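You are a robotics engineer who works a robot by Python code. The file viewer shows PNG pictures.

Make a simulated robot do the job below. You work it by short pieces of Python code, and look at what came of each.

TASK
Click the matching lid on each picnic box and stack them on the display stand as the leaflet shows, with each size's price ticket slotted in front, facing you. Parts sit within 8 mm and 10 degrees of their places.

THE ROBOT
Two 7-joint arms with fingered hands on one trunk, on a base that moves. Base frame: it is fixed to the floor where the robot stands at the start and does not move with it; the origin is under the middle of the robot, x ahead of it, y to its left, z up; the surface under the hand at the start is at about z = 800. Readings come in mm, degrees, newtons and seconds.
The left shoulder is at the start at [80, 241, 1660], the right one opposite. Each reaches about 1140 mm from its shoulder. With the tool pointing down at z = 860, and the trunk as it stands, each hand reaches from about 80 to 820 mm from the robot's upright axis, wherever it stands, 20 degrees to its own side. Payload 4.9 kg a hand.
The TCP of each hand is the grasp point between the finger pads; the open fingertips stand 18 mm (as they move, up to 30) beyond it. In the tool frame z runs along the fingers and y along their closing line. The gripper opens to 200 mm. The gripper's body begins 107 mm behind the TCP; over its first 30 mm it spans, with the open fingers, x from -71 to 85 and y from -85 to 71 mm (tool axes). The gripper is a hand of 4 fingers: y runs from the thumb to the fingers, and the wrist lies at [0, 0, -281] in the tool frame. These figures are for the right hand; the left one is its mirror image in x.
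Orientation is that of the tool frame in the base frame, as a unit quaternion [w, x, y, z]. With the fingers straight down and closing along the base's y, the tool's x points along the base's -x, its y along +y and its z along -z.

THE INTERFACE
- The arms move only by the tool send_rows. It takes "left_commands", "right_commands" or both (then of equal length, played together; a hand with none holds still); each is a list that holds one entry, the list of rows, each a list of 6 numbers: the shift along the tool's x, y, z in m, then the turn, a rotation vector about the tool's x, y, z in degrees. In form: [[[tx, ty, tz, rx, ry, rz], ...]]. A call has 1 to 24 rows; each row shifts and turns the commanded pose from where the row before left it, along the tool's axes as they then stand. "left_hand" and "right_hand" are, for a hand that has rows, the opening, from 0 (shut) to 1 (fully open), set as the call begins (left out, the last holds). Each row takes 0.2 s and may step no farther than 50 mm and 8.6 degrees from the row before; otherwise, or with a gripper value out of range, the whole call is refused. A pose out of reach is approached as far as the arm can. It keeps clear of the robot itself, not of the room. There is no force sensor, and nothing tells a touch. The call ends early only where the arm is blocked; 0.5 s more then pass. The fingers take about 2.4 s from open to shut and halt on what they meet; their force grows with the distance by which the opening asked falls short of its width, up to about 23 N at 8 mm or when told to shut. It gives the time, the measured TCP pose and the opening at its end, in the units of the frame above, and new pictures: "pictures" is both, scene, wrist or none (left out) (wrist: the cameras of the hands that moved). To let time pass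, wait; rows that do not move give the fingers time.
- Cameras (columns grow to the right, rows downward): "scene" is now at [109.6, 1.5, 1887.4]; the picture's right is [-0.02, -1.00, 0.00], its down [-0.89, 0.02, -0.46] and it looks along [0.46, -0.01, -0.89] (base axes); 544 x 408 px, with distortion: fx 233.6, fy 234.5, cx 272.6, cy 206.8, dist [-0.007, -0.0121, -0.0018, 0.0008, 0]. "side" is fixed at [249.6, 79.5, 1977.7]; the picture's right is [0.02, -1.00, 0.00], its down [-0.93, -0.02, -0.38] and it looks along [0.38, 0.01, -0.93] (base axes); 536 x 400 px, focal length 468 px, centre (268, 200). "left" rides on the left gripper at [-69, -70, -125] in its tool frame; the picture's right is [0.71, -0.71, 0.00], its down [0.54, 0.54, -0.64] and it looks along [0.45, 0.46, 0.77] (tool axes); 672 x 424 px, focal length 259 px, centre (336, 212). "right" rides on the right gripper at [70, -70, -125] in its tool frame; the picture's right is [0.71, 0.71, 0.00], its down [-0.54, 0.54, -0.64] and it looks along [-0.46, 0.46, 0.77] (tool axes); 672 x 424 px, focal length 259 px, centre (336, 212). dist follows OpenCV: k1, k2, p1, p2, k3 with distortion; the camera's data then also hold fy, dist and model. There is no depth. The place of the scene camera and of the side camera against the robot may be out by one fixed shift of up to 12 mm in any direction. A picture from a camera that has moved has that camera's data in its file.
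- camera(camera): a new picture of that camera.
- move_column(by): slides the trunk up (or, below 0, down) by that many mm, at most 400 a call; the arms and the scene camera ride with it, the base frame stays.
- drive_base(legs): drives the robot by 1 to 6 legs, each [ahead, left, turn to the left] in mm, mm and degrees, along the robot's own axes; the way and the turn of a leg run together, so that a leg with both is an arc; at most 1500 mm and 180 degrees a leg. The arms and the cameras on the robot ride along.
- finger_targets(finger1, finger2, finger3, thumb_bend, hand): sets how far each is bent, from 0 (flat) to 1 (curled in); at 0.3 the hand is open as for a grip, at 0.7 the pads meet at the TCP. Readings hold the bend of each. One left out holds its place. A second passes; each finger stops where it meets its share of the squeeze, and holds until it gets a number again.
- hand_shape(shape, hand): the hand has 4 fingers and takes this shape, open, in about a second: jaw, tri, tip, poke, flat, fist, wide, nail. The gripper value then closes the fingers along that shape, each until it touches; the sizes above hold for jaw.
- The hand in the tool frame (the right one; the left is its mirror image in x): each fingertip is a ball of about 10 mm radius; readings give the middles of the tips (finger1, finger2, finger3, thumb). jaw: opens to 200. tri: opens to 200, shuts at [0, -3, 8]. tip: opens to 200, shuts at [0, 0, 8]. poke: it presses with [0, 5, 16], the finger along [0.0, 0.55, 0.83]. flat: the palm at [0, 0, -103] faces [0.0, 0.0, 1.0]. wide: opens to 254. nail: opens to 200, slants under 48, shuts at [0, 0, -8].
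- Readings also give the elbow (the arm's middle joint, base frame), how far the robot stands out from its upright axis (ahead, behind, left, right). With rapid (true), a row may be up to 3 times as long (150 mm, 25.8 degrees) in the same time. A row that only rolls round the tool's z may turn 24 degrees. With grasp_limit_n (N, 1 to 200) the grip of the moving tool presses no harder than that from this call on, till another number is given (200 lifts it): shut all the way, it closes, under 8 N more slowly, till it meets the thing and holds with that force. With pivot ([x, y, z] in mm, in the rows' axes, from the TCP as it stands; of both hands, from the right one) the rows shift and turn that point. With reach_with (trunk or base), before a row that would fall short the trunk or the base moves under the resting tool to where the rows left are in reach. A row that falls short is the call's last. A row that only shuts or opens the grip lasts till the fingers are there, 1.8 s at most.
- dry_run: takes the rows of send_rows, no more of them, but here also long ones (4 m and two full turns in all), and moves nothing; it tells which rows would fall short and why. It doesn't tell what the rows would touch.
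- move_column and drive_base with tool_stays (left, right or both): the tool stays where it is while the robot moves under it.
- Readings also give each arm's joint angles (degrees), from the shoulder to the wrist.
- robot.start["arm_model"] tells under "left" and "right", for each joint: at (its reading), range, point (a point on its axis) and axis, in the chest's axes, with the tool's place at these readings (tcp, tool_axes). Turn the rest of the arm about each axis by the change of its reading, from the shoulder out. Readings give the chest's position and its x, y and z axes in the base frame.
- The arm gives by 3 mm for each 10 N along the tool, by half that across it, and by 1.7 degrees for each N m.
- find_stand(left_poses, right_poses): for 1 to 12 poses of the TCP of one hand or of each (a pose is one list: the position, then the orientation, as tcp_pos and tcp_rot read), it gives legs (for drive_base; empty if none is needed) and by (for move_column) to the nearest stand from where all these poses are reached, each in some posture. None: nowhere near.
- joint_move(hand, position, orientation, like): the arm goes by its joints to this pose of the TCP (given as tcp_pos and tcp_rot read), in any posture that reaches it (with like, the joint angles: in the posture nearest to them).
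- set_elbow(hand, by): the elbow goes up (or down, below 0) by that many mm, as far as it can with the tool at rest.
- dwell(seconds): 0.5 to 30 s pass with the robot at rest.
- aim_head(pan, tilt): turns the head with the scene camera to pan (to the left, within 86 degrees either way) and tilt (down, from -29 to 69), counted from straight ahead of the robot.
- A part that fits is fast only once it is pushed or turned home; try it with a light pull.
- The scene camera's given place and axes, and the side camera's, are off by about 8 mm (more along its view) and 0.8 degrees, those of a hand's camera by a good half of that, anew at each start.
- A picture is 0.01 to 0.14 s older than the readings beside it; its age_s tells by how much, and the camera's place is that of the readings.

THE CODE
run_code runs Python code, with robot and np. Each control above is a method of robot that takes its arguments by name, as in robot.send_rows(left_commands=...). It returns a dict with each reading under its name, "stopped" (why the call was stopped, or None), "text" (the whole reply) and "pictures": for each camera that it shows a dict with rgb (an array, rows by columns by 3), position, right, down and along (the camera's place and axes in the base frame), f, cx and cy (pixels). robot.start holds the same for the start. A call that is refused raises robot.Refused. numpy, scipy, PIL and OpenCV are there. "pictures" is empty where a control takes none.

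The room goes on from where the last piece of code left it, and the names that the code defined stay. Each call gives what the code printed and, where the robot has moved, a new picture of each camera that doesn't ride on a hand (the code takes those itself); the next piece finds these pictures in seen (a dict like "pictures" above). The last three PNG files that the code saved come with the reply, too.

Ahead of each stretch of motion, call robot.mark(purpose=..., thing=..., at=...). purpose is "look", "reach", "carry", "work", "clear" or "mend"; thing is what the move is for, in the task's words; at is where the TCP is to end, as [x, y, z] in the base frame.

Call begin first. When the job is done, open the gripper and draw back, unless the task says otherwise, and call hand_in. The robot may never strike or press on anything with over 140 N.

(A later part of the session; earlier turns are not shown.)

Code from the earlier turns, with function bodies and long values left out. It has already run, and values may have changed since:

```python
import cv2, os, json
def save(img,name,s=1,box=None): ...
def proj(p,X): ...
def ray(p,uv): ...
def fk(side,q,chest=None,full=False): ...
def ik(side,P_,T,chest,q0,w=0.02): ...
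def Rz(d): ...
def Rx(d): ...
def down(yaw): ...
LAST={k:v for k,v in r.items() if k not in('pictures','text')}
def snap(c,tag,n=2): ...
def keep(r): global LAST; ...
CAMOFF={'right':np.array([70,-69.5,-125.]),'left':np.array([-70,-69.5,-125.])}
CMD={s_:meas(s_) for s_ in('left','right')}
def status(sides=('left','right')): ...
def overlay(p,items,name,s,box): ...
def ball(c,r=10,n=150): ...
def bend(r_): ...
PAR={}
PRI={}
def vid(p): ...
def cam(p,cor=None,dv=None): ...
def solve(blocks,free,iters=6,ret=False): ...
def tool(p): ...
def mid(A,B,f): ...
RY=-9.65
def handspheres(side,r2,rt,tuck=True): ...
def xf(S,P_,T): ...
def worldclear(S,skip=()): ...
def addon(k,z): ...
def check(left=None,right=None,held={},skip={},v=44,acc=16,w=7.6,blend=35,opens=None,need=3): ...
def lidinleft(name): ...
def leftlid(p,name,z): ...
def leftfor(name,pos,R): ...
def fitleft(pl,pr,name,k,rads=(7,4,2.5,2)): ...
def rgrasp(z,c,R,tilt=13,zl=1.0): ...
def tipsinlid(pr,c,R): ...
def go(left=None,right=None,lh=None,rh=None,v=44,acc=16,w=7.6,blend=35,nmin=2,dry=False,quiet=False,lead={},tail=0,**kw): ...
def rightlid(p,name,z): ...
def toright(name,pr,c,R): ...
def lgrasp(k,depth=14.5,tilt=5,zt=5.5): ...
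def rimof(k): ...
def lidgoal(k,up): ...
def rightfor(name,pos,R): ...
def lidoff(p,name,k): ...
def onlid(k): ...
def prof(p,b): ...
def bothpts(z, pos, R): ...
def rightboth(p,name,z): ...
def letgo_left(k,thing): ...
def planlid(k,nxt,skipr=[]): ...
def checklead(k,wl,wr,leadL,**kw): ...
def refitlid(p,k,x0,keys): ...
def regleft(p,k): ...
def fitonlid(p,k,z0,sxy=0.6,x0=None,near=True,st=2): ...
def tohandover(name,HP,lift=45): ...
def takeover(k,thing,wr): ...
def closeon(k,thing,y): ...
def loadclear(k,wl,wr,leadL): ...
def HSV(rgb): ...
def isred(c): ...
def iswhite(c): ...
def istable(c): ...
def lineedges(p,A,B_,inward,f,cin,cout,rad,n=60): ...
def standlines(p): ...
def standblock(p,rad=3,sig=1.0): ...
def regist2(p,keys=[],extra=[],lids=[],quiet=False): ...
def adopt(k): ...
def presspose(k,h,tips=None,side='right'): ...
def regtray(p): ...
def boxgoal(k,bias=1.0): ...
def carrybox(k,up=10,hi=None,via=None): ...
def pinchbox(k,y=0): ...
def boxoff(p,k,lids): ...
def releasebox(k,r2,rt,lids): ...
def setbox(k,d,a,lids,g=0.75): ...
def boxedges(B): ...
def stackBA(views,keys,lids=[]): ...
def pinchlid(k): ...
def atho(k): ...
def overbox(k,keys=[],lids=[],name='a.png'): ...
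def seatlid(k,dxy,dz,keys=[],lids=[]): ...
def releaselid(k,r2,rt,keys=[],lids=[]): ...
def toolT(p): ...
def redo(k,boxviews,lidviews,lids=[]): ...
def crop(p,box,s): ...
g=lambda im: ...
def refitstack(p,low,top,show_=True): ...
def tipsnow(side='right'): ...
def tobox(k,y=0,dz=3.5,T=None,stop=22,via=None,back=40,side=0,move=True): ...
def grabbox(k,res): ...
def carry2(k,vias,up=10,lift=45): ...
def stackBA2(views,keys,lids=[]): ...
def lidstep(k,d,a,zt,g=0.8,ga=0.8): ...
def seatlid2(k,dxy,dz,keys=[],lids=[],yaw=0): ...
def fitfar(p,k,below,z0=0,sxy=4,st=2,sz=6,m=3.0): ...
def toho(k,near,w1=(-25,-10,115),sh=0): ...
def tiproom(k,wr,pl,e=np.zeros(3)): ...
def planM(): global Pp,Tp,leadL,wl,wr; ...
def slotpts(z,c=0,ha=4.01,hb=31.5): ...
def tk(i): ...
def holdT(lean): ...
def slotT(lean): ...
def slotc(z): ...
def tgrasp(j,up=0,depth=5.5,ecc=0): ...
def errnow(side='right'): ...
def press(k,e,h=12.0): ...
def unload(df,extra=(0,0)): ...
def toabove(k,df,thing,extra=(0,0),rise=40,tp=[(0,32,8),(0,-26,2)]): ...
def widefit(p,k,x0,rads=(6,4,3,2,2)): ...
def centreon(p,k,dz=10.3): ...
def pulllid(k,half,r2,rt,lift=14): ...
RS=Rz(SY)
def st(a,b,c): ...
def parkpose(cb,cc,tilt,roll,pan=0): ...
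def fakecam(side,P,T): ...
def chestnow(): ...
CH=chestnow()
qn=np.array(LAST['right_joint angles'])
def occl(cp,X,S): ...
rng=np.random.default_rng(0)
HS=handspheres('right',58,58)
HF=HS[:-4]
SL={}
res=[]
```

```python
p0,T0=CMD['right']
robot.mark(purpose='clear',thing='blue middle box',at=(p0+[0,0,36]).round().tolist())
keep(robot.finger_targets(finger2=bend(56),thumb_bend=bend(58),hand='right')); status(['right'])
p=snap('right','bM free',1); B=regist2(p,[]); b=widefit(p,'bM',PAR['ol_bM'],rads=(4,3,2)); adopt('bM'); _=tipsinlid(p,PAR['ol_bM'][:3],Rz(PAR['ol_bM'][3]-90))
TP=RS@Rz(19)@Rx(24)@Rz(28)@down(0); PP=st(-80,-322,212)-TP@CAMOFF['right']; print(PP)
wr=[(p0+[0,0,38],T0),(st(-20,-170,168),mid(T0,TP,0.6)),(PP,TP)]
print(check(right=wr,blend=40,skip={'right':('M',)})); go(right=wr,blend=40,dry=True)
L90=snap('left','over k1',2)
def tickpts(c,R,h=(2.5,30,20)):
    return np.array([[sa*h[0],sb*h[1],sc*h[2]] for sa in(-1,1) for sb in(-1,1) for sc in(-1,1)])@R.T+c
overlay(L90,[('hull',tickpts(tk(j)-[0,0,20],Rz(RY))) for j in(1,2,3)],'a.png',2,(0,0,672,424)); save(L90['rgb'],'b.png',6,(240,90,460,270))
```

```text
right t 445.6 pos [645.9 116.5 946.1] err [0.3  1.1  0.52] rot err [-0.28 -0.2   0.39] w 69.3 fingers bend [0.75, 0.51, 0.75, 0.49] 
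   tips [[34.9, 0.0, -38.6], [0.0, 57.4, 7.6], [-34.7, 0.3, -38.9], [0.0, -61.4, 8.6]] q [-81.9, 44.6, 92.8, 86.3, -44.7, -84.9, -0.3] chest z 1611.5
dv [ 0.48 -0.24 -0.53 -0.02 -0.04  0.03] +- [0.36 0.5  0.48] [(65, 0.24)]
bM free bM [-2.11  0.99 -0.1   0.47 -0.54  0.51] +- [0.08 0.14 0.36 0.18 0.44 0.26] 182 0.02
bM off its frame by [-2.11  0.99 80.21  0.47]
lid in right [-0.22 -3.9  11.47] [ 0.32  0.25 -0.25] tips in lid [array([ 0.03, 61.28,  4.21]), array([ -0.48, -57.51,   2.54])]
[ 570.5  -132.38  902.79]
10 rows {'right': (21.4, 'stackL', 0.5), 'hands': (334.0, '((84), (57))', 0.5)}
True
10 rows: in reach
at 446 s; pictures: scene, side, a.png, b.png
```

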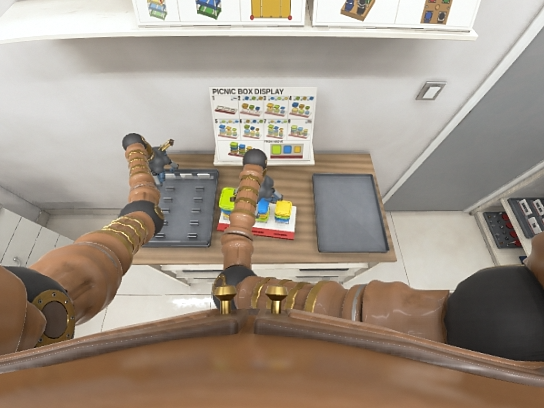

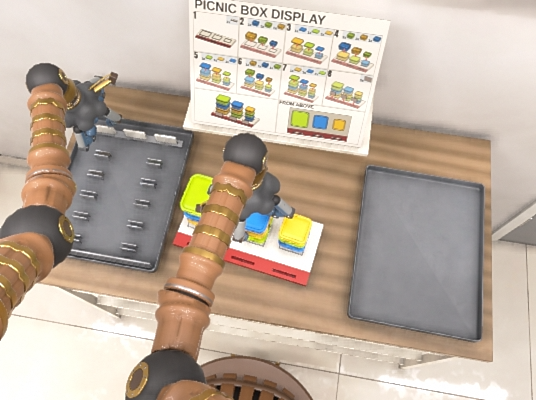

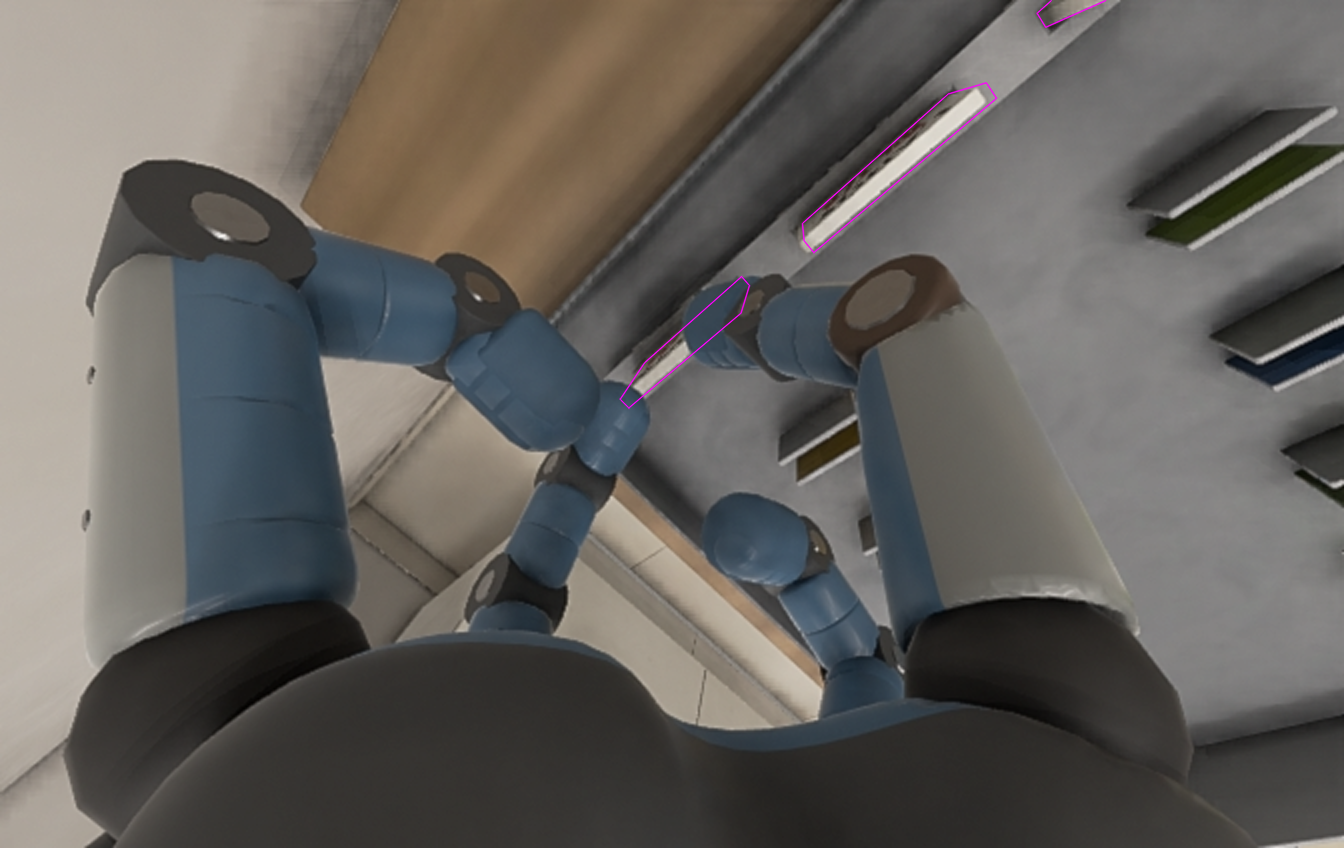

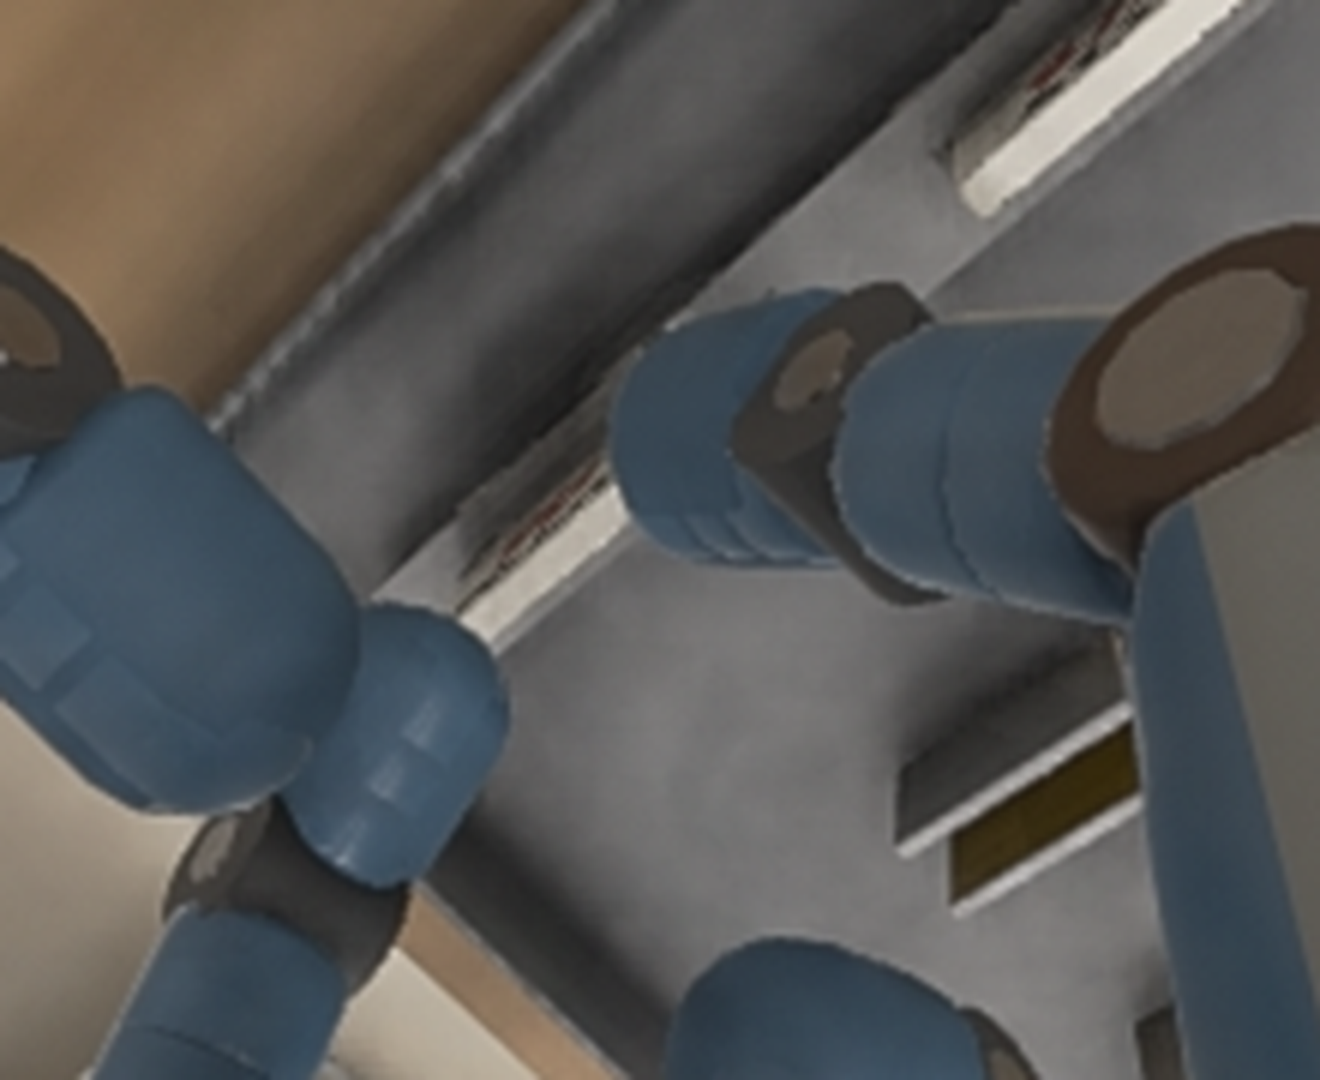

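```python
robot.mark(purpose='reach',thing='first price ticket',at=tgrasp(1)[0].round().tolist())
keep(robot.finger_targets(finger2=bend(48),thumb_bend=bend(44),hand='left'))
Pl,Tl=tgrasp(1,up=20); el=np.array([1.5,-4.0,2.0])
wl=[(Pl-el,Tl)]
p0,T0=CMD['right']
go(left=wl,right=wr,blend=40,lead={'right':[(p0+[0,0,8],T0),(p0+[0,0,22],T0)]},tail=1)
L91=snap('left','over k1 open',2); R131=snap('right','parked',2)
overlay(L91,[('hull',tickpts(tk(j)-[0,0,20],Rz(RY))) for j in(1,2,3)],'a.png',5,(260,20,520,240)); save(L91['rgb'],'b.png',5,(260,20,520,240)); save(R131['rgb'],'c.png',2)
```

```text
left t 450.0 pos [934.3 549.  864.6] err [ 1.88 -2.57  1.3 ] rot err [ 0.13 -0.17 -0.41] w 54.7 fingers bend [0.75, 0.54, 0.75, 0.56] 
   tips [[-34.7, -0.3, -37.7], [0.4, 48.4, 8.6], [34.2, -0.2, -39.1], [0.5, -40.9, 6.4]] q [18.4, 35.2, 11.4, 42.7, 1.2, -62.8, 60.5] chest z 1611.3
right t 450.0 pos [ 573.2 -129.   902.5] err [ 2.7   3.38 -0.29] rot err [-0.21 -0.29  0.06] w 68.8 fingers bend [0.75, 0.51, 0.75, 0.5] 
   tips [[34.9, 0.0, -38.6], [0.0, 57.4, 7.6], [-34.7, 0.3, -38.9], [0.0, -59.9, 7.9]] q [-56.3, 23.4, 89.8, 89.7, -5.8, -106.0, -70.6] chest z 1611.3
at 450 s; pictures: scene, side, a.png, b.png, c.png
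```

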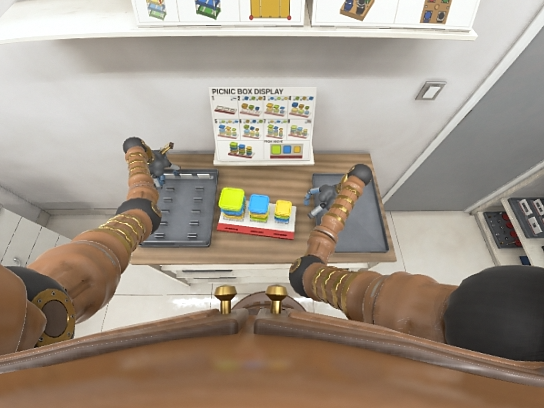

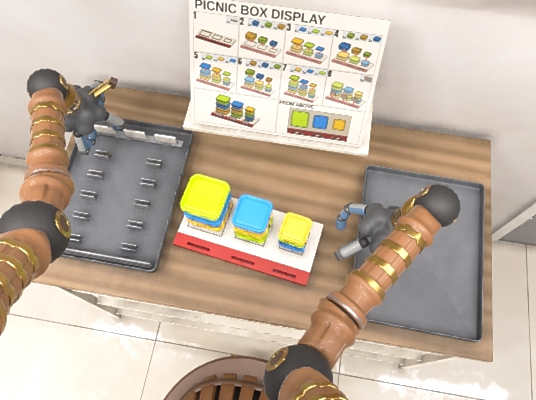

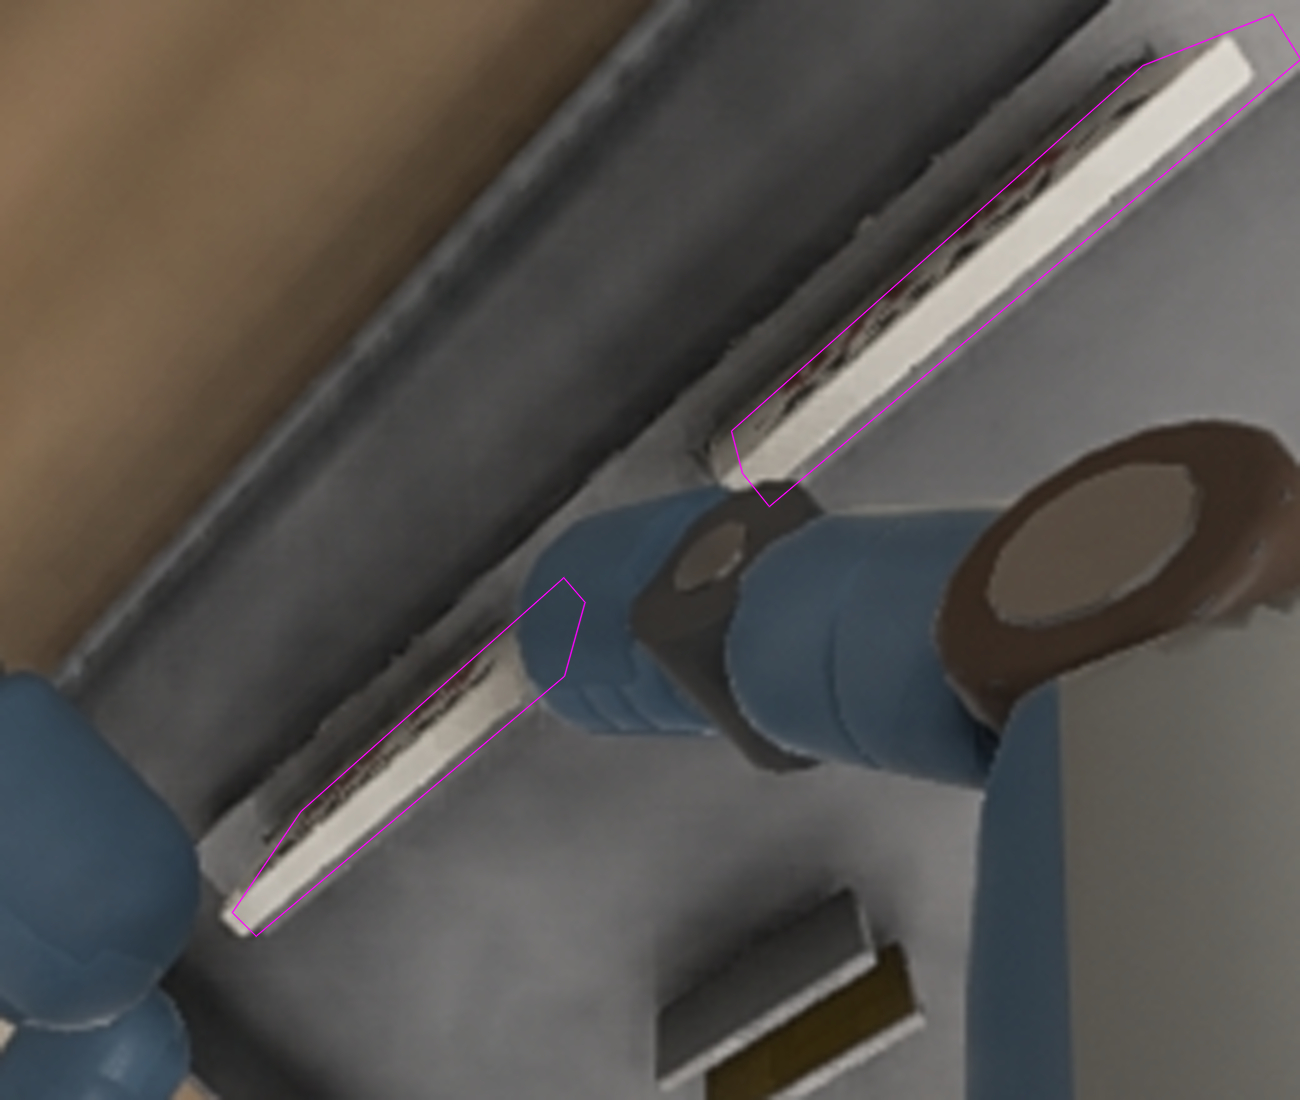

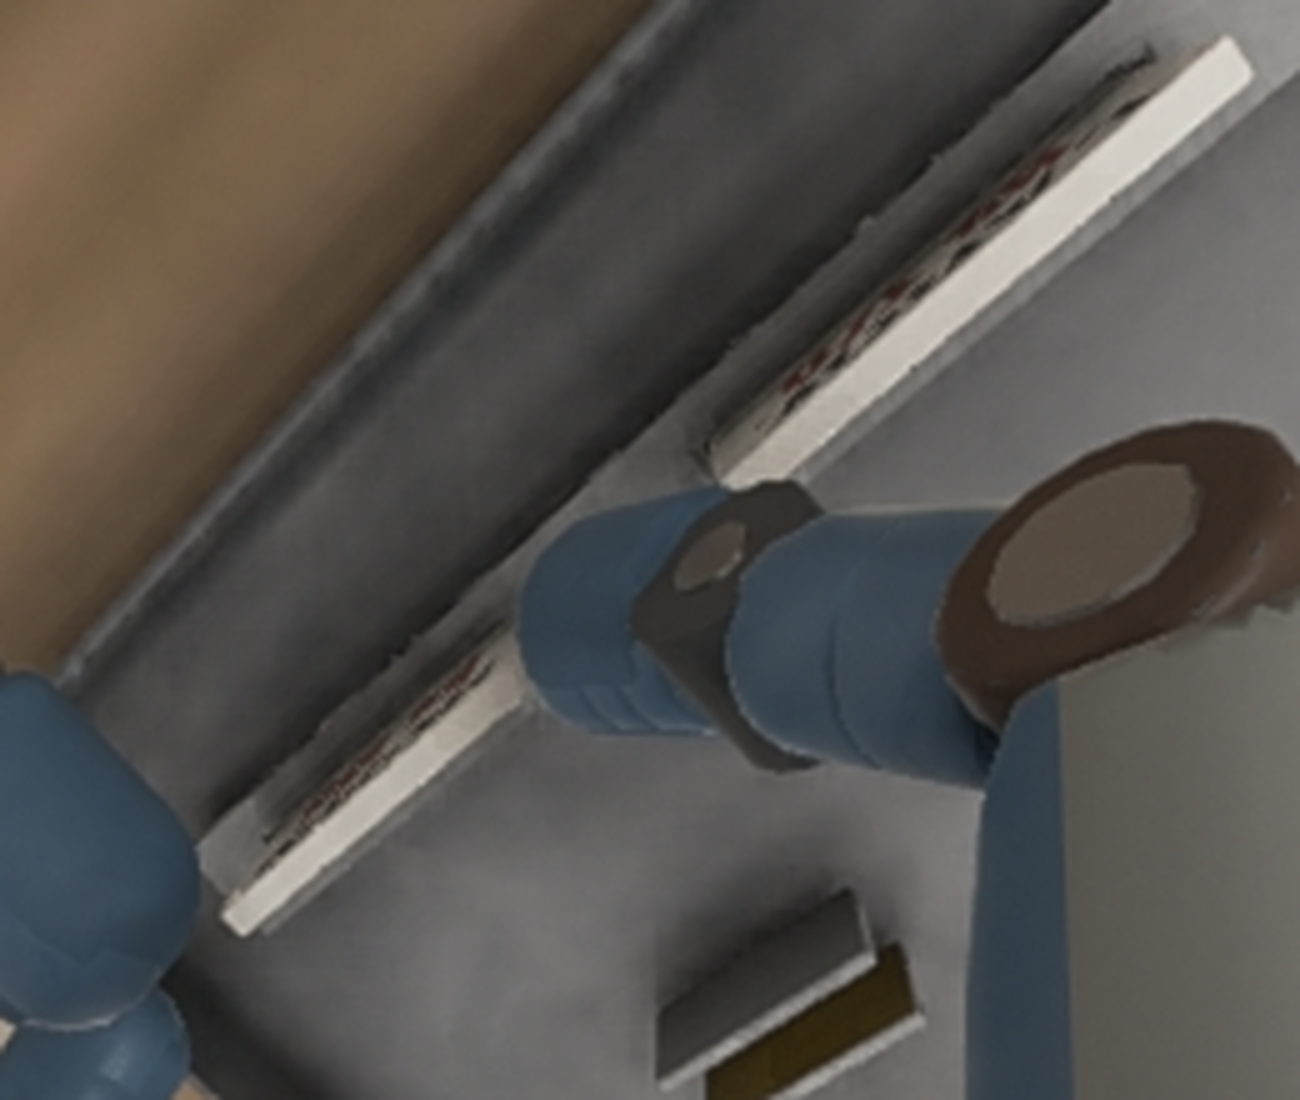

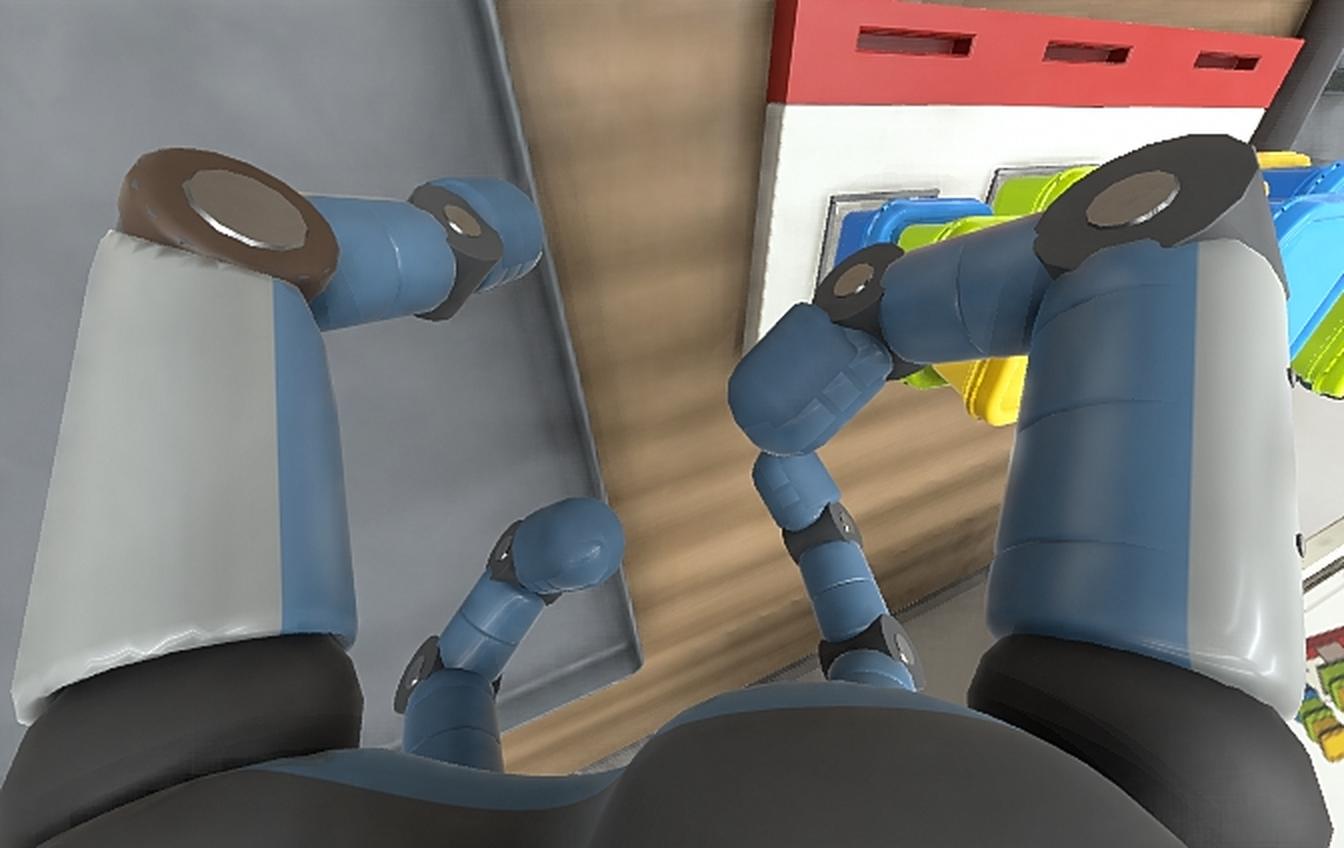

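```python
print(PAR['cor_left'],PAR['cor_right'],PAR[vid(L91)])
save(L91['rgb'],'a.png',14,(295,135,385,215))
```

```text
[ 3.78  2.43 -2.07 -0.19 -0.13  0.01] [-0.03  2.13  5.48 -0.42  0.11 -0.19] [0. 0. 0. 0. 0. 0.]
at 450 s; pictures: a.png
```

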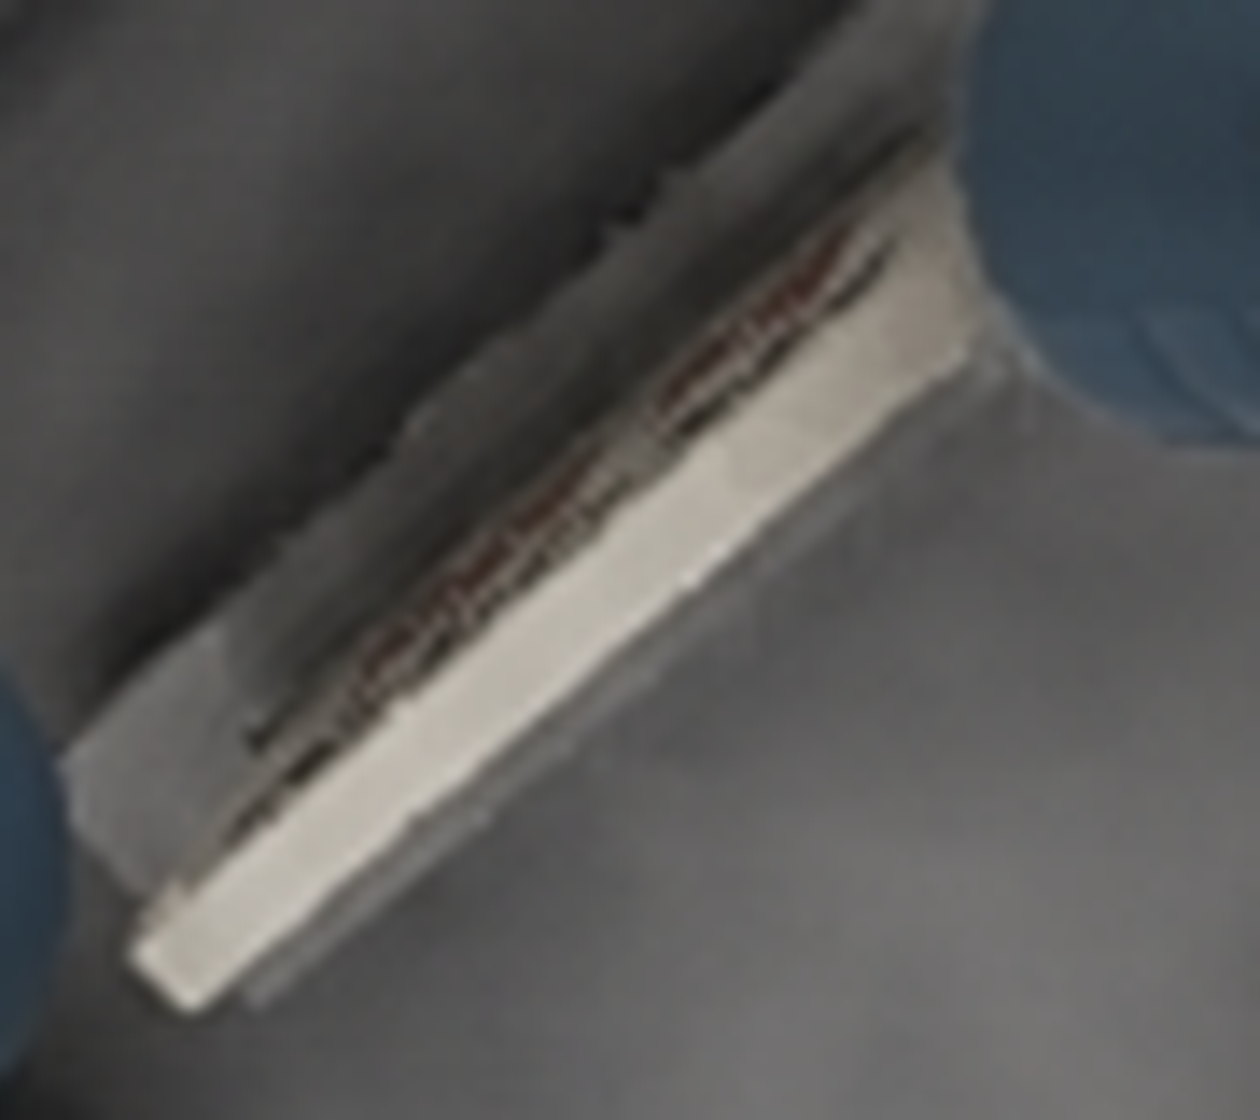

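```python
from scipy.ndimage import map_coordinates, gaussian_filter1d
def fingermask(p):
    if 'fm' not in p:
        im=p['rgb'].astype(float); m=(im[...,2]>im[...,0]*1.18+4)
        p['fm']=cv2.dilate(m.astype(np.uint8),np.ones((5,5),np.uint8))>0
    return p['fm']
def segedges(p,A,B,inside,rad,sign,ch=None,f0=0.08,f1=0.92,thr=5,mask=True,step=2.0):
    """edge points along the picture of segment AB; sign=+1: brighter on the side of the 3D point 'inside'"""
    c=cam(p); a,b,i=proj(c,[A,B,inside]); d=b-a; L=np.linalg.norm(d); d/=L; n=np.array([-d[1],d[0]]); n*=np.sign((i-a)@n)
    im=p['rgb'].astype(float); g=im.mean(2) if ch is None else im@np.array(ch,float)
    out=[]; ss=np.arange(-rad-1.5,rad+1.51,0.25)
    for f in np.linspace(f0,f1,max(2,int(L*(f1-f0)/step))):
        u=a+d*L*f
        if not(3<u[0]<g.shape[1]-3 and 3<u[1]<g.shape[0]-3): continue
        if mask and fingermask(p)[int(u[1]),int(u[0])]: continue
        pr=np.mean([map_coordinates(g,[(u+d*o)[1]+ss*n[1]-0.5,(u+d*o)[0]+ss*n[0]-0.5],order=1,mode='nearest') for o in(-0.7,0,0.7)],0)
        gr=gaussian_filter1d(pr,2,order=1)*4; gr=np.abs(gr) if sign==0 else gr*sign; ok=np.abs(ss)<=rad; j=np.argmax(np.where(ok,gr,-1e9))
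        if gr[j]<thr or gr[j]<gr[j-1] or gr[j]<gr[j+1]: continue
        o=0.5*(gr[j-1]-gr[j+1])/(gr[j-1]-2*gr[j]+gr[j+1]-1e-9); out.append(u+n*(ss[j]+o*0.25))
    return np.array(out).reshape(-1,2)
def segblock(p,segs,deps,rad,sig=0.5,**kw):
    """segs(): list of (A,B,inside,sign[,dict])"""
    L=segs(); Es=[segedges(p,l[0],l[1],l[2],rad,l[3],**{**kw,**(l[4] if len(l)>4 else{})}) for l in L]
    idx=np.concatenate([[i]*len(E) for i,E in enumerate(Es)]).astype(int)
    if len(idx)<3: return None
    e_=np.vstack(Es)
    def fn():
        c=cam(p); X=np.array([[l[0],l[1]] for l in segs()])-c['position']; N=np.cross(X[:,0],X[:,1]); N/=np.linalg.norm(N,axis=1)[:,None]
        return (ray(c,e_)*N[idx]).sum(1)*p['f']/sig
    fn.e=e_; fn.p=p; fn.idx=idx; fn.segs=segs; fn.model=lambda:np.array([l[0] for l in segs()]+[l[1] for l in segs()])
    return (fn,deps+['cor_'+p['cam'],vid(p)],1.0)
def showsegs(p,B,name,s,box,extra=[]):
    overlay(p,[('line',np.array([l[0],l[1]])) for b in B if b and b[0].p is p and hasattr(b[0],'segs') for l in b[0].segs()]+[('pts',b[0].e) for b in B if b and b[0].p is p]+extra,name,s,box)
PAR['tdim']=np.array([2.5,30,20.]); PRI['tdim']=(PAR['tdim'].copy(),np.array([.3,1.0,1.0]))
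for j in(1,2,3):
    PAR['tk%d'%j]=np.r_[tk(j)+[2,2.5,0],RY]; PRI['tk%d'%j]=(np.r_[tk(j),RY],np.array([4,4,1.0,1.0]))
def topsegs(j,ends=(1,1)):
    x=PAR['tk%d'%j]; R=Rz(x[3]); t,w,h=PAR['tdim']; f=lambda a,b:x[:3]+R@[a*t,b*w,0]
    L=[(f(-1,-1),f(-1,1),x[:3],1),(f(1,-1),f(1,1),x[:3],1)]
    if ends[0]: L.append((f(-1,1),f(1,1),x[:3],1,dict(f0=.25,f1=.75,step=1)))
    if ends[1]: L.append((f(-1,-1),f(1,-1),x[:3],1,dict(f0=.25,f1=.75,step=1)))
    return L
for rad in(4,2.5,1.5):
    B=[segblock(L91,lambda:topsegs(1,(1,0)),['tk1','tdim'],rad),segblock(L91,lambda:topsegs(2,(0,1)),['tk2','tdim'],rad+1),segblock(L90,lambda:topsegs(1,(0,0)),['tk1','tdim'],rad),segblock(L90,lambda:topsegs(2),['tk2','tdim'],rad)]
    B=[b for b in B if b]; sd=solve(B,['tk1','tk2','tdim',vid(L90)],6)
for k in('tk1','tk2','tdim',vid(L90)): print(k,PAR[k],sd[k])
print(PAR['tk1'][:3]-tk(1),PAR['tk2'][:3]-tk(2),[(len(b[0].e),np.median(np.abs(b[0]())).round(2)) for b in B])
showsegs(L91,B,'a.png',5,(260,20,520,240)); showsegs(L90,B,'b.png',5,(280,20,520,220))
def tipsintick(p,j):
    O,T=tool(p); x=PAR['tk%d'%j]; print('tips in ticket top',[Rz(x[3]).T@(O+T@np.array(LAST['left_fingertips'][i])-x[:3]) for i in(1,3)],'tool-cmd',O-CMD['left'][0])
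tipsintick(L91,1)
```

```text
tk1 [937.7  549.06 843.33  -9.49] [0.08 0.68 0.95 0.17]
tk2 [922.51 460.19 842.95  -9.62] [0.16 0.24 0.94 0.1 ]
tdim [ 2.46 29.65 20.  ] [0.02 0.23 1.  ]
dv_292 [ 0.53  0.69 -0.31  0.04 -0.03  0.01] [0.26 0.32 0.66 0.07 0.07 0.05]
[1.6  1.86 0.22] [ 1.88  2.59 -0.39] [(69, np.float64(0.17)), (118, np.float64(0.17)), (28, np.float64(0.19)), (105, np.float64(0.16))]
tips in ticket top [array([-1.94, 48.53, 13.4 ]), array([ -3.57, -40.77,  15.16])] tool-cmd [ 0.91 -1.66  1.63]
at 450 s; pictures: a.png, b.png
```

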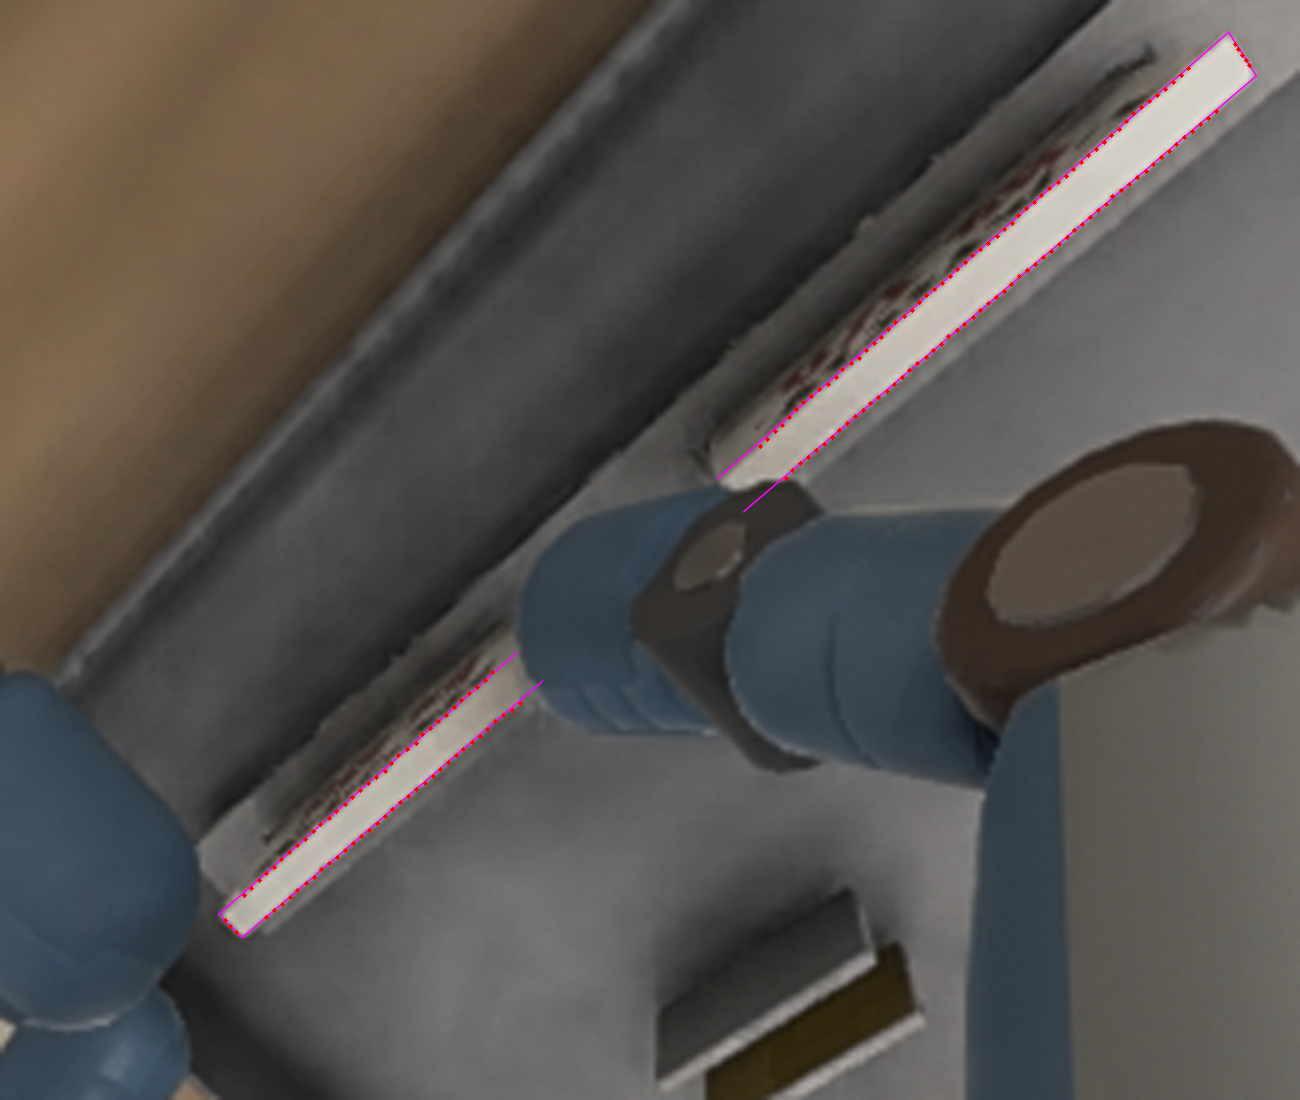

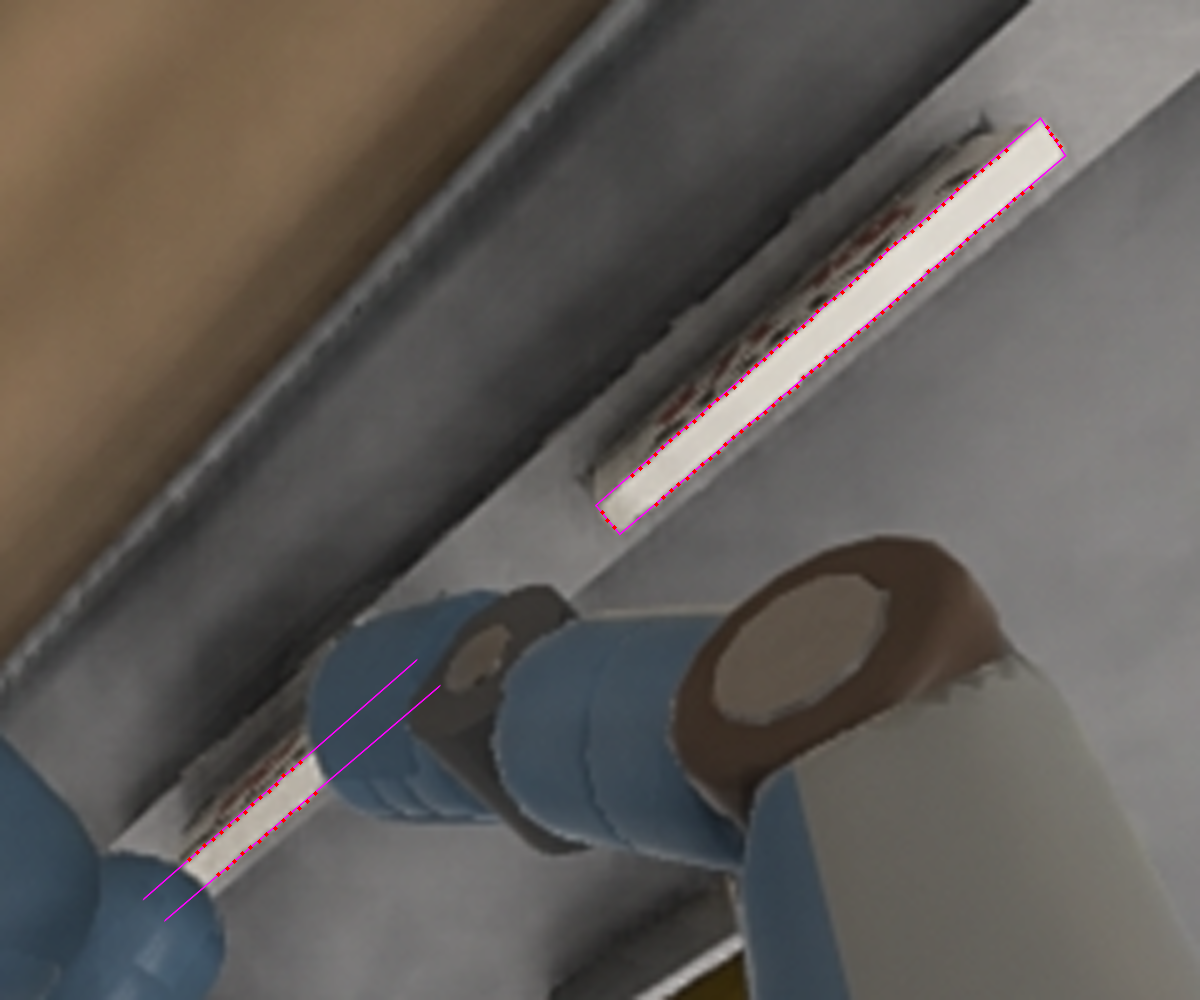

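```python
p0,T0=CMD['left']; RH=Rz(RY); s=RH@[2.7,-3.3,0]; T1=Rz(0.6)@T0
go(left=[(p0+s+[0,0,-4],T1),(p0+s+[0,0,-20],T1)],v=10,acc=6,blend=3,tail=1)
L92=snap('left','round k1',2)
def regtick(p,js,ends,rads=(3,2)):
    for rad in rads:
        B=[segblock(p,lambda j=j,e_=e_:topsegs(j,e_),['tk%d'%j,'tdim'],rad) for j,e_ in zip(js,ends)]; B=[b for b in B if b]; sd=solve(B,[vid(p)],5)
    print('dv',PAR[vid(p)],[(len(b[0].e),float(np.median(np.abs(b[0]())).round(2))) for b in B]); return B
B=regtick(L92,[1,2],[(1,0),(0,0)]); tipsintick(L92,1)
O,T=tool(L92)
showsegs(L92,B,'a.png',5,(250,50,490,260),[('hull',ball(O+T@np.array(LAST['left_fingertips'][i]))) for i in(1,3)])
```

```text
left t 451.4 pos [936.8 545.3 845.9] err [ 2.27 -2.57  2.6 ] rot err [ 0.06 -0.15 -0.55] w 53.9 fingers bend [0.75, 0.54, 0.75, 0.56] 
   tips [[-34.7, -0.3, -37.7], [0.4, 48.4, 8.6], [34.2, -0.2, -39.1], [-1.2, -40.1, 6.1]] q [18.8, 37.8, 11.4, 35.0, 0.8, -57.7, 60.9] chest z 1611.3
dv [-0.19  0.03  0.12  0.01  0.01  0.07] [(68, 0.28), (106, 0.26)]
tips in ticket top [array([ 1.24, 43.22, -6.58]), array([  2.01, -45.28,  -3.78])] tool-cmd [ 1.53 -3.78  1.8 ]
at 451 s; pictures: scene, side, a.png
```

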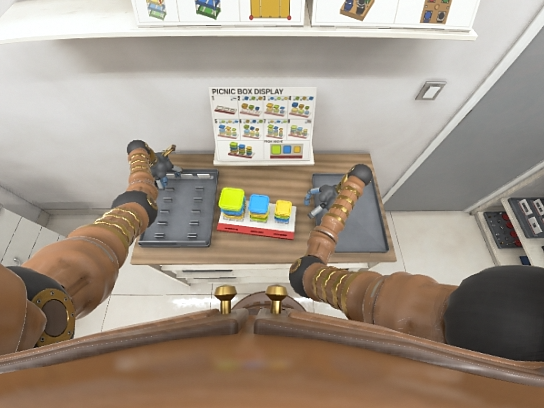

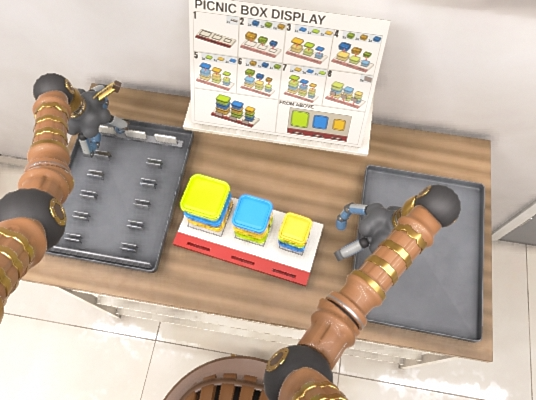

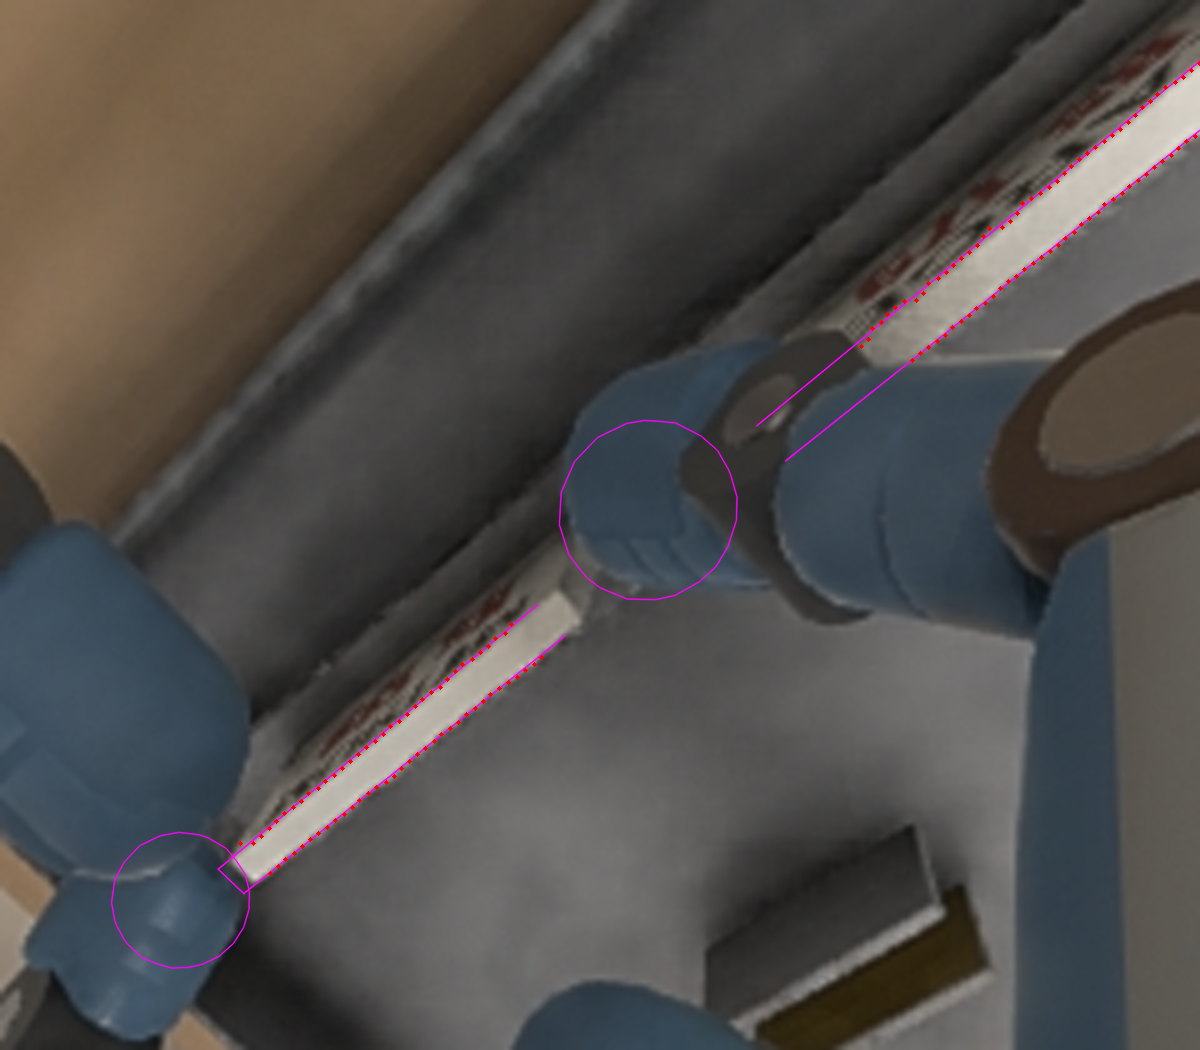

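```python
def topsegs(j,ends=(1,1),long=True):
    x=PAR['tk%d'%j]; R=Rz(x[3]); t,w,h=PAR['tdim']; f=lambda a,b:x[:3]+R@[a*t,b*w,0]
    L=[(f(-1,-1),f(-1,1),x[:3],1),(f(1,-1),f(1,1),x[:3],1)] if long else []
    if ends[0]: L.append((f(-1,1),f(1,1),x[:3],1,dict(f0=.25,f1=.75,step=0.8,mask=False)))
    if ends[1]: L.append((f(-1,-1),f(1,-1),x[:3],1,dict(f0=.25,f1=.75,step=0.8,mask=False)))
    return L
PRI[vid(L92)]=(np.zeros(6),np.array([1,1.2,1,.1,.1,.1]))
for rad in(5,3,2):
    B=[segblock(L91,lambda:topsegs(1,(1,0)),['tk1','tdim'],2),segblock(L91,lambda:topsegs(2,(0,1)),['tk2','tdim'],2),segblock(L90,lambda:topsegs(1,(0,0)),['tk1','tdim'],2),segblock(L90,lambda:topsegs(2),['tk2','tdim'],2),
       segblock(L92,lambda:topsegs(1,(0,0)),['tk1','tdim'],2),segblock(L92,lambda:topsegs(1,(1,1),False),['tk1','tdim'],rad,sig=0.3),segblock(L92,lambda:topsegs(2,(0,1)),['tk2','tdim'],2)]
    B=[b for b in B if b]; sd=solve(B,['tk1','tk2','tdim',vid(L90),vid(L91),vid(L92)],6)
for k in('tk1','tk2','tdim',vid(L90),vid(L91),vid(L92)): print(k,PAR[k],sd[k])
print([(len(b[0].e),np.median(np.abs(b[0]())).round(2)) for b in B]); tipsintick(L92,1); print(tipsnow('left'))
O,T=tool(L92)
showsegs(L92,B,'a.png',5,(250,50,490,260),[('hull',ball(O+T@np.array(LAST['left_fingertips'][i]))) for i in(1,3)])
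```

```text
tk1 [937.35 547.75 843.65  -9.46] [0.43 0.72 0.8  0.12]
tk2 [922.14 459.6  842.71  -9.66] [0.45 0.47 0.84 0.09]
tdim [ 2.46 29.83 20.  ] [0.02 0.17 1.  ]
dv_292 [ 0.32  0.23  0.06  0.01 -0.02 -0.01] [0.43 0.46 0.63 0.08 0.08 0.06]
dv_293 [-0.32 -0.64 -0.11 -0.05  0.02 -0.02] [0.42 0.44 0.62 0.08 0.08 0.06]
dv_295 [-0.17  1.4   0.19  0.03  0.    0.05] [0.47 0.74 0.71 0.1  0.1  0.06]
[(70, np.float64(0.17)), (119, np.float64(0.13)), (29, np.float64(0.16)), (107, np.float64(0.14)), (70, np.float64(0.3)), (9, np.float64(0.22)), (113, np.float64(0.21))]
tips in ticket top [array([ 1.05, 47.38, -6.69]), array([  1.73, -41.12,  -3.94])] tool-cmd [ 1.63 -0.95  1.98]
[[-36.7  -3.1 -40.1]
 [ -2.6  46.4   6.3]
 [ 31.4  -3.4 -41. ]
 [ -2.5 -42.9   3.1]]
at 451 s; pictures: scene, side, a.png
```

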